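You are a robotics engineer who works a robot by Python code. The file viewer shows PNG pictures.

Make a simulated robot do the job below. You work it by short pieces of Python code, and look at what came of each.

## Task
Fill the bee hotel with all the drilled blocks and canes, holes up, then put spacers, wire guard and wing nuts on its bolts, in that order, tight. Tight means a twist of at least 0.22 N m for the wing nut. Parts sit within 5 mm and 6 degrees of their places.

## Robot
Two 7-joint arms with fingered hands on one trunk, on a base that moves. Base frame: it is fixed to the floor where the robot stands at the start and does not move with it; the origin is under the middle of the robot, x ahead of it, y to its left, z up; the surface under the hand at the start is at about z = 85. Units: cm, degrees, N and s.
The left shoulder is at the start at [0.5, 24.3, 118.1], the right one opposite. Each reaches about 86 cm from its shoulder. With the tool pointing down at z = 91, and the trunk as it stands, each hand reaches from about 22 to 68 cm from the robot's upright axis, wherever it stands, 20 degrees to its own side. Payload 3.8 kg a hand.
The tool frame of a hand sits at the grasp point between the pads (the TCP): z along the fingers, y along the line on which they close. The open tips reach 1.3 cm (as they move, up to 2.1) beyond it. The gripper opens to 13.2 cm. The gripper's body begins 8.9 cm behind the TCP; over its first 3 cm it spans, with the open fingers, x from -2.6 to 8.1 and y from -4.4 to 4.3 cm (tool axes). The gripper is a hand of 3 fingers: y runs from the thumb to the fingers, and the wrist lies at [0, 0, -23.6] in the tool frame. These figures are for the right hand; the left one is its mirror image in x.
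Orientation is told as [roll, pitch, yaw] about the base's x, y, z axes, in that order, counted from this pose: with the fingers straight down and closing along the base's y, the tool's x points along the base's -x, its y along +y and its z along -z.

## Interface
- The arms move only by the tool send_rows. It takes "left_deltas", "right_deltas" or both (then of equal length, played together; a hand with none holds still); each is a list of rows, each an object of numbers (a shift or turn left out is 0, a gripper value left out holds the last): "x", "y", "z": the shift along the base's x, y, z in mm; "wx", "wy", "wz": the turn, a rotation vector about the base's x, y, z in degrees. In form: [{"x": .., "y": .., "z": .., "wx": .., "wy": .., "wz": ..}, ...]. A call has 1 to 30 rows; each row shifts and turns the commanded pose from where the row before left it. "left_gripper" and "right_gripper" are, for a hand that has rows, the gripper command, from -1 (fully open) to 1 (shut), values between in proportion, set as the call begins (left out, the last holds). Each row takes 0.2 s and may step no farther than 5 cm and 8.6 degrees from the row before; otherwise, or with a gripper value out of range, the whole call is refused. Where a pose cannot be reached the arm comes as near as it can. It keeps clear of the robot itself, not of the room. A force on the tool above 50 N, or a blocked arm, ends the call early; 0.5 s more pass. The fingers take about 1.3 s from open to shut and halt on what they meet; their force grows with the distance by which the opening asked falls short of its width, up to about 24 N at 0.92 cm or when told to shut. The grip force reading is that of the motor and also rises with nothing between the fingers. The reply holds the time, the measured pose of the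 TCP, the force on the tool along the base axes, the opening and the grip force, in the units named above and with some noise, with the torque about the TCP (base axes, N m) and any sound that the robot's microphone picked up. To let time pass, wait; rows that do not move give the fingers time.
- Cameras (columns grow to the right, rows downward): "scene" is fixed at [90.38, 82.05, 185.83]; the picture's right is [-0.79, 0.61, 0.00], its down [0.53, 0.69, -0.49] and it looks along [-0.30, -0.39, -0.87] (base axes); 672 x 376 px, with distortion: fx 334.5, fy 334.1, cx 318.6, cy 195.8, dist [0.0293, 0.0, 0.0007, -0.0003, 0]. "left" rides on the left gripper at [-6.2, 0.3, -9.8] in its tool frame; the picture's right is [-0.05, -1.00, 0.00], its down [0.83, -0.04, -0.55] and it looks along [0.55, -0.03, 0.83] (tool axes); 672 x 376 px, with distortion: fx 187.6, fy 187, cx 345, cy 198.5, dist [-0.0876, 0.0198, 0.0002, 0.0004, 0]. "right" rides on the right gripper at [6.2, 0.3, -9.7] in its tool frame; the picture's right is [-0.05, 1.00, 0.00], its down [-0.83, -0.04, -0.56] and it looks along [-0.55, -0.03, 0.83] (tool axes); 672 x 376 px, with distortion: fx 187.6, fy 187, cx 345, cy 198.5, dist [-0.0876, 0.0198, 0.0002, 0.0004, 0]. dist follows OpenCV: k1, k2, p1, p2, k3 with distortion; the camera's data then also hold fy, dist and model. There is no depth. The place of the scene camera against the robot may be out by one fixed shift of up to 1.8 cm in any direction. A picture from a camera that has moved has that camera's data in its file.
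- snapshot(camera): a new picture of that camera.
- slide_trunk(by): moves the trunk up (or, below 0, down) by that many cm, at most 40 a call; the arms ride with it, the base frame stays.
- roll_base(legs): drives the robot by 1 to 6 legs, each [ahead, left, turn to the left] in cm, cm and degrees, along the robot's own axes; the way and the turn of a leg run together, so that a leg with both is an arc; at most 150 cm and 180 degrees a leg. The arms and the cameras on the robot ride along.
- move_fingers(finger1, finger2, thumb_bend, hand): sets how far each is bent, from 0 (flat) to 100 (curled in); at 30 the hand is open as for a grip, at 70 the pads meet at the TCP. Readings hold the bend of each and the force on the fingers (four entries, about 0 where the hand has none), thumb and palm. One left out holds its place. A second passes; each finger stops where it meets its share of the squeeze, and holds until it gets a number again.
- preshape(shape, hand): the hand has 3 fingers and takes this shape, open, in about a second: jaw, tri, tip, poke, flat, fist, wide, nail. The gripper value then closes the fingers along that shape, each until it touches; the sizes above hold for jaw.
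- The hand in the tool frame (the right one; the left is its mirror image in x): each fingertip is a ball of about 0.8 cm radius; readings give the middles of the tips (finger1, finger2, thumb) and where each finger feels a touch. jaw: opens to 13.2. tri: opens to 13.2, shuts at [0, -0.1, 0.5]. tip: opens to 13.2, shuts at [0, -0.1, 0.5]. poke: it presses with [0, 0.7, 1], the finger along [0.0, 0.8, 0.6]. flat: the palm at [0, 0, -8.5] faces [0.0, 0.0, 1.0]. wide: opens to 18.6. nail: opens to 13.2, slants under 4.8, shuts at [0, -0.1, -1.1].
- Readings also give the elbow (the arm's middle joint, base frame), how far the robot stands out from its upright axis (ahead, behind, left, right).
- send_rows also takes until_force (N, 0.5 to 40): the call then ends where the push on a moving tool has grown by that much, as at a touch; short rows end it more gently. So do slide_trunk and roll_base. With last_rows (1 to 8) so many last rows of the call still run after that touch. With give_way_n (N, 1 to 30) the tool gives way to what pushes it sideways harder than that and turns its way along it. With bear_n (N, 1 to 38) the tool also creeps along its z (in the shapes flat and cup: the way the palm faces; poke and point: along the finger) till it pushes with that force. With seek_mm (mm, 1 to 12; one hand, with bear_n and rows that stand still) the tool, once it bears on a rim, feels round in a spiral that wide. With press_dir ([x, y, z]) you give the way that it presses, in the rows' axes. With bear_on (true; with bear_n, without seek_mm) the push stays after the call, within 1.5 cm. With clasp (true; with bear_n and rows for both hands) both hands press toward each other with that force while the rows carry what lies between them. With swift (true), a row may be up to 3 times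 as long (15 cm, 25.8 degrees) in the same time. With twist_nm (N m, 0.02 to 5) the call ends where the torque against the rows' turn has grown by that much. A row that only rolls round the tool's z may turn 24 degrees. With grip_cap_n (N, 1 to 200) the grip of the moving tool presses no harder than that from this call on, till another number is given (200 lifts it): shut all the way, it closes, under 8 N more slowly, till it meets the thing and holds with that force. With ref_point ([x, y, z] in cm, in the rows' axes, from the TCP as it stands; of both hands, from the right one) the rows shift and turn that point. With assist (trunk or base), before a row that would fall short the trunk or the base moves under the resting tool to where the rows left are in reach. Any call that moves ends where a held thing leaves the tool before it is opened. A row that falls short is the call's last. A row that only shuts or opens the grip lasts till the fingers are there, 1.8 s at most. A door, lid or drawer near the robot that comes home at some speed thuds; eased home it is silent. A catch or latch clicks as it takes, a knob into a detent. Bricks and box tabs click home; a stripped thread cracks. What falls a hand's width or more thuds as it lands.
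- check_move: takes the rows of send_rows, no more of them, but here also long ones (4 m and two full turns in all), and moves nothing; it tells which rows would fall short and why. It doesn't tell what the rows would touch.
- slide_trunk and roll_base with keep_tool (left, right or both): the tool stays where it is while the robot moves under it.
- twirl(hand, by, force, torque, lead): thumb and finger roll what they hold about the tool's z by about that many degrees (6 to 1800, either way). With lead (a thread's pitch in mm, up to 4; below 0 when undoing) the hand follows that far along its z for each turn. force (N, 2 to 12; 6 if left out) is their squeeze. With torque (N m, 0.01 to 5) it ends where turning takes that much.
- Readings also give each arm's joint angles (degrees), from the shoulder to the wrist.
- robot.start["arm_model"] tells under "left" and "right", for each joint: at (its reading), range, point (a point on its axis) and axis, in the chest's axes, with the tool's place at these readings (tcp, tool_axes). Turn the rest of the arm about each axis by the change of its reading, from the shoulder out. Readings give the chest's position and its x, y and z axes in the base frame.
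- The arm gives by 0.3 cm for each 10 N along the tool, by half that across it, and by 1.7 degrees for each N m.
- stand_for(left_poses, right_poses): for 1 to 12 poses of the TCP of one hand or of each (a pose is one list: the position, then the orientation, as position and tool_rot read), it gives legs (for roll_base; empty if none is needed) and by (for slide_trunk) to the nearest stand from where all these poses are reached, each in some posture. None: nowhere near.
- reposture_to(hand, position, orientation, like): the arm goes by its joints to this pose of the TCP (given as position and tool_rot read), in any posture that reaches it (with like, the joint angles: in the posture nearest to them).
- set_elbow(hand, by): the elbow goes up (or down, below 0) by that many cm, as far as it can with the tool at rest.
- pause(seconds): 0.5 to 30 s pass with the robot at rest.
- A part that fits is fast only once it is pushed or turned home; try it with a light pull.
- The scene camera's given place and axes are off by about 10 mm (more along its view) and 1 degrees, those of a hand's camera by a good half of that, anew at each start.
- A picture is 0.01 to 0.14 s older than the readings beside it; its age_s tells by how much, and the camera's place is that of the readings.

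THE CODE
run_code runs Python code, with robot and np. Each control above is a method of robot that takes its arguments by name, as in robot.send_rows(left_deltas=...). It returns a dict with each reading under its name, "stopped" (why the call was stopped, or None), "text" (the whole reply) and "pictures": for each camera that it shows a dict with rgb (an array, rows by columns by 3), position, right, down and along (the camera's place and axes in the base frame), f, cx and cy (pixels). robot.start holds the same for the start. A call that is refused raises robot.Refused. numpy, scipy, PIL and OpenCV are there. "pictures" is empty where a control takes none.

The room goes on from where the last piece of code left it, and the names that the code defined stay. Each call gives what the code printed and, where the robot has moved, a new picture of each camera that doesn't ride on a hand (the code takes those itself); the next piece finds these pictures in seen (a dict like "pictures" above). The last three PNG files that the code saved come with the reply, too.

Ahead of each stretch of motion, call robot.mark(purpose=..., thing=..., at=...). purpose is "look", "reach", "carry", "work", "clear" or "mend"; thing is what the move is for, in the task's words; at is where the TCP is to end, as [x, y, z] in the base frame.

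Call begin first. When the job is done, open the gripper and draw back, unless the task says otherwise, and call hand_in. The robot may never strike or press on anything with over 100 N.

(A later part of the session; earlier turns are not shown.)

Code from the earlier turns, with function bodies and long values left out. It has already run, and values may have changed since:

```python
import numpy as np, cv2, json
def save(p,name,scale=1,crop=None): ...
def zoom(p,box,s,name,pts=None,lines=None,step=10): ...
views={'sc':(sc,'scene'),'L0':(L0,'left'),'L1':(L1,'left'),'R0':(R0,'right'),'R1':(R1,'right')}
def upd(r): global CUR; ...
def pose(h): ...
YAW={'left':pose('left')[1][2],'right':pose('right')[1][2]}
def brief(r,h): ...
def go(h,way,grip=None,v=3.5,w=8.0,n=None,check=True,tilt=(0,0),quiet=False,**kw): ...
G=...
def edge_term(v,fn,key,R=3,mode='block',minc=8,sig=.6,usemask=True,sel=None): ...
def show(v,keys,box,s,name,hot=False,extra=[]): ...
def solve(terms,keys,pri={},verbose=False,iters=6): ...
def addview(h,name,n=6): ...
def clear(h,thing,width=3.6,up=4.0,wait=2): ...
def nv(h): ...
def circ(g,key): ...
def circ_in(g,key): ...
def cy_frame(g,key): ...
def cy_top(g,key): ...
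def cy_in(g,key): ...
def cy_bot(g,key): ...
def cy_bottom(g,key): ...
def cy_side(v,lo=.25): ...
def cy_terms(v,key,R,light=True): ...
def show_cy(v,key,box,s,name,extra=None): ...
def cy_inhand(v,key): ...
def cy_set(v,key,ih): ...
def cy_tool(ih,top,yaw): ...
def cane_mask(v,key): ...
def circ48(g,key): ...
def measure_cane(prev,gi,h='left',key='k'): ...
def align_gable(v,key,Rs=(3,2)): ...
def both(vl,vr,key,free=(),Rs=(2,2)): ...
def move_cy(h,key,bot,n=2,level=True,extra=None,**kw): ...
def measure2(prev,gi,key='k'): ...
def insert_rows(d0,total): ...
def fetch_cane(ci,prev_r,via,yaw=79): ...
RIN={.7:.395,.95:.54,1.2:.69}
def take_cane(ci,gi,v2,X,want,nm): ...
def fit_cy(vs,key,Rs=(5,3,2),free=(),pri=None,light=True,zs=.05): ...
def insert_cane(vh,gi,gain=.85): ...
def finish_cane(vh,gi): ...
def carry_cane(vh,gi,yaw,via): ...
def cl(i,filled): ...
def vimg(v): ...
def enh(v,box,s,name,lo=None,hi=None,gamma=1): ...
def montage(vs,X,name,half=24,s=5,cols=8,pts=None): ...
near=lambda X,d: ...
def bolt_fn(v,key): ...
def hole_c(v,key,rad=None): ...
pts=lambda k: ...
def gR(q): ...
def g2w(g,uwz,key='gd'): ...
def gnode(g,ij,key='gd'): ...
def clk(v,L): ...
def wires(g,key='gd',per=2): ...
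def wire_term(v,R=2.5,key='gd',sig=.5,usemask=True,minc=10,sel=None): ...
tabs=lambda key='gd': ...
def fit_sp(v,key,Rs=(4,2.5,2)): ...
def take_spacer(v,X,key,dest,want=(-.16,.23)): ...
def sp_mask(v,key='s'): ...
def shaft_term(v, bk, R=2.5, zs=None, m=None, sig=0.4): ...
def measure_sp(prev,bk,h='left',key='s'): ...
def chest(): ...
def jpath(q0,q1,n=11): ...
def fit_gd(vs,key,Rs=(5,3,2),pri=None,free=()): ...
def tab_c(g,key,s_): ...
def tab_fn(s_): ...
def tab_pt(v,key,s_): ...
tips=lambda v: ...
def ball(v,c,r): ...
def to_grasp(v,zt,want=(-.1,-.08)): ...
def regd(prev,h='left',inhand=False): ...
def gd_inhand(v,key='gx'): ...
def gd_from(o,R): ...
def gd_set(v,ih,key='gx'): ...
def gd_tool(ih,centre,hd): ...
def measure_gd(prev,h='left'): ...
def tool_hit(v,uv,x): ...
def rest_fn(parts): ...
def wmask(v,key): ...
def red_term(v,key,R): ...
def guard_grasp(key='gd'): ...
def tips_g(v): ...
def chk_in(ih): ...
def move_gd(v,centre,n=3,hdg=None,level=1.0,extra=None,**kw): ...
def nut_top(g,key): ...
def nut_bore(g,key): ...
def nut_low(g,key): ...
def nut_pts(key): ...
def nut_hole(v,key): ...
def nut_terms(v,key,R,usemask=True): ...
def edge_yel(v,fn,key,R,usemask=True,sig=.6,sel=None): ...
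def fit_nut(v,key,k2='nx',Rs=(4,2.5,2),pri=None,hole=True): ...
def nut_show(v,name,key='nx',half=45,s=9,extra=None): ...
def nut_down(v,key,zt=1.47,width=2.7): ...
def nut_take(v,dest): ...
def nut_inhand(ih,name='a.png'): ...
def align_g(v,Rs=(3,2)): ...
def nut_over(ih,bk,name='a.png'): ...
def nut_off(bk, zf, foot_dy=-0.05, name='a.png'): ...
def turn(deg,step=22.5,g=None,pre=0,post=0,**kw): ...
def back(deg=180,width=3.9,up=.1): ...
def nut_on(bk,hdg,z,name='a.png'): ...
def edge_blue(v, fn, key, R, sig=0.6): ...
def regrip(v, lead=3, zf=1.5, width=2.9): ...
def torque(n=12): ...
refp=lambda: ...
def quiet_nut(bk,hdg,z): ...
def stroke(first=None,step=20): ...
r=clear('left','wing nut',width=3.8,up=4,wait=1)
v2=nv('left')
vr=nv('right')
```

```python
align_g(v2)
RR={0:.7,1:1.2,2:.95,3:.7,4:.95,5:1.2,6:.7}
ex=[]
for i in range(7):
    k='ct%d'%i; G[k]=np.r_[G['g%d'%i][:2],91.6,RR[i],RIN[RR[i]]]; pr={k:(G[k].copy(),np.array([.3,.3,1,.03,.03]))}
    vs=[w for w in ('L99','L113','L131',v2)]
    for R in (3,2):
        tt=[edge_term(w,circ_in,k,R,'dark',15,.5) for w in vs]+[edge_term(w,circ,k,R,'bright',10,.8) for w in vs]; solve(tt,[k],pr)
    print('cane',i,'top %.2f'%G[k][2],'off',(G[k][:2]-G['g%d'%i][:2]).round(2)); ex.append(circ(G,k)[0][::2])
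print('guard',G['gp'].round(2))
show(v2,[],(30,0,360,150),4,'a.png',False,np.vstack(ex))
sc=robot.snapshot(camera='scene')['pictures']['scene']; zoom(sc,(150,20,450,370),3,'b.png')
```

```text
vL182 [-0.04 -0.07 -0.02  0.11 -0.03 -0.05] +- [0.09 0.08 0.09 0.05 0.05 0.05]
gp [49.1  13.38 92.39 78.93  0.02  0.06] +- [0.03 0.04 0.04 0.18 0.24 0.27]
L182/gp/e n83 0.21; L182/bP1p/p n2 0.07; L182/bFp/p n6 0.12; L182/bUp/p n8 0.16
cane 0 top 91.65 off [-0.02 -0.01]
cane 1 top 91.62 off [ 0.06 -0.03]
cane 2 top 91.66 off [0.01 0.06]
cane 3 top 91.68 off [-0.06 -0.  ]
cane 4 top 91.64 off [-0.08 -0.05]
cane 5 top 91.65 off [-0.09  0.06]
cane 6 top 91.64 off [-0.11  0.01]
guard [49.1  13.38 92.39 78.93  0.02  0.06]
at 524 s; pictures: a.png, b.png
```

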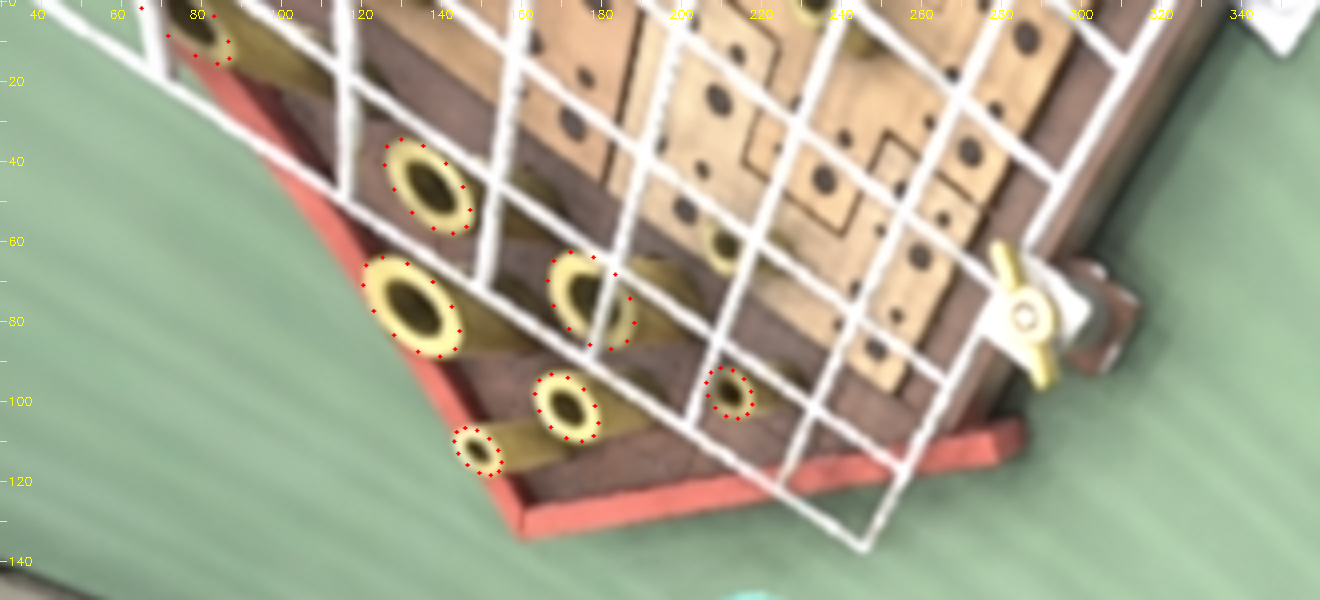

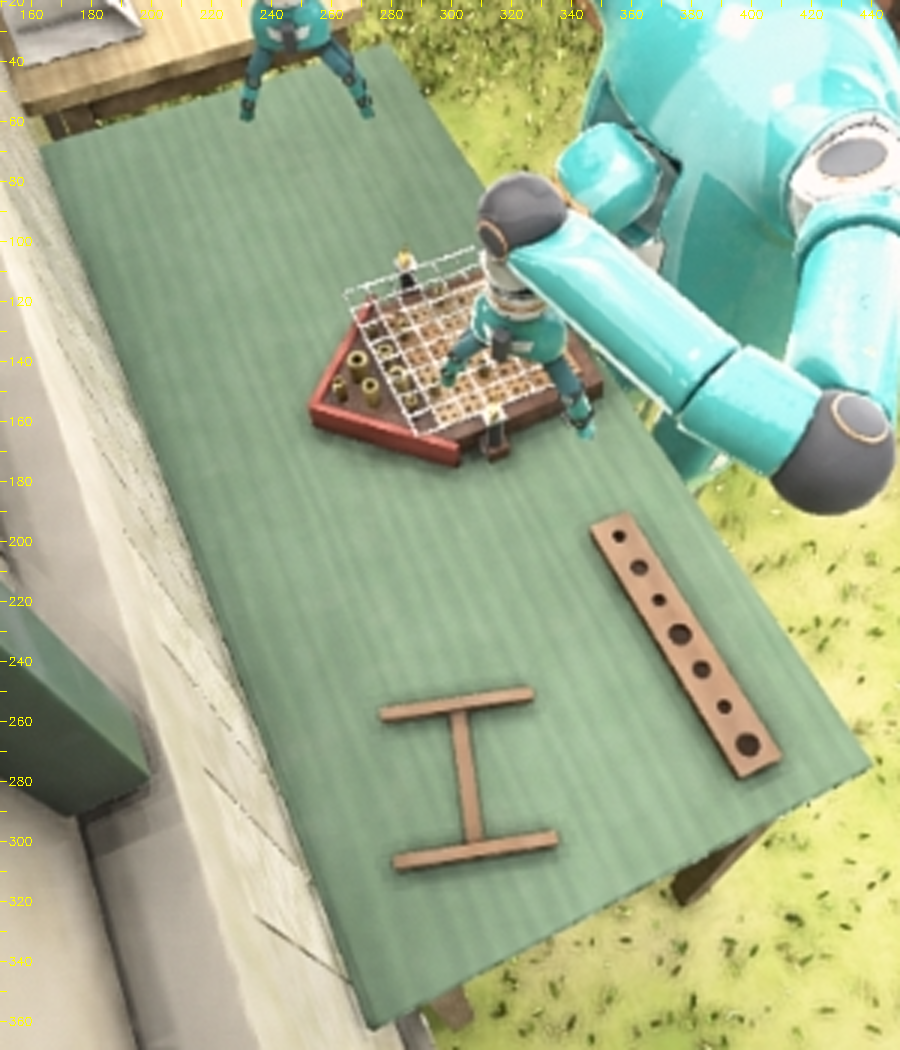

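Request:
hand_in()

```text
Handed in.
```

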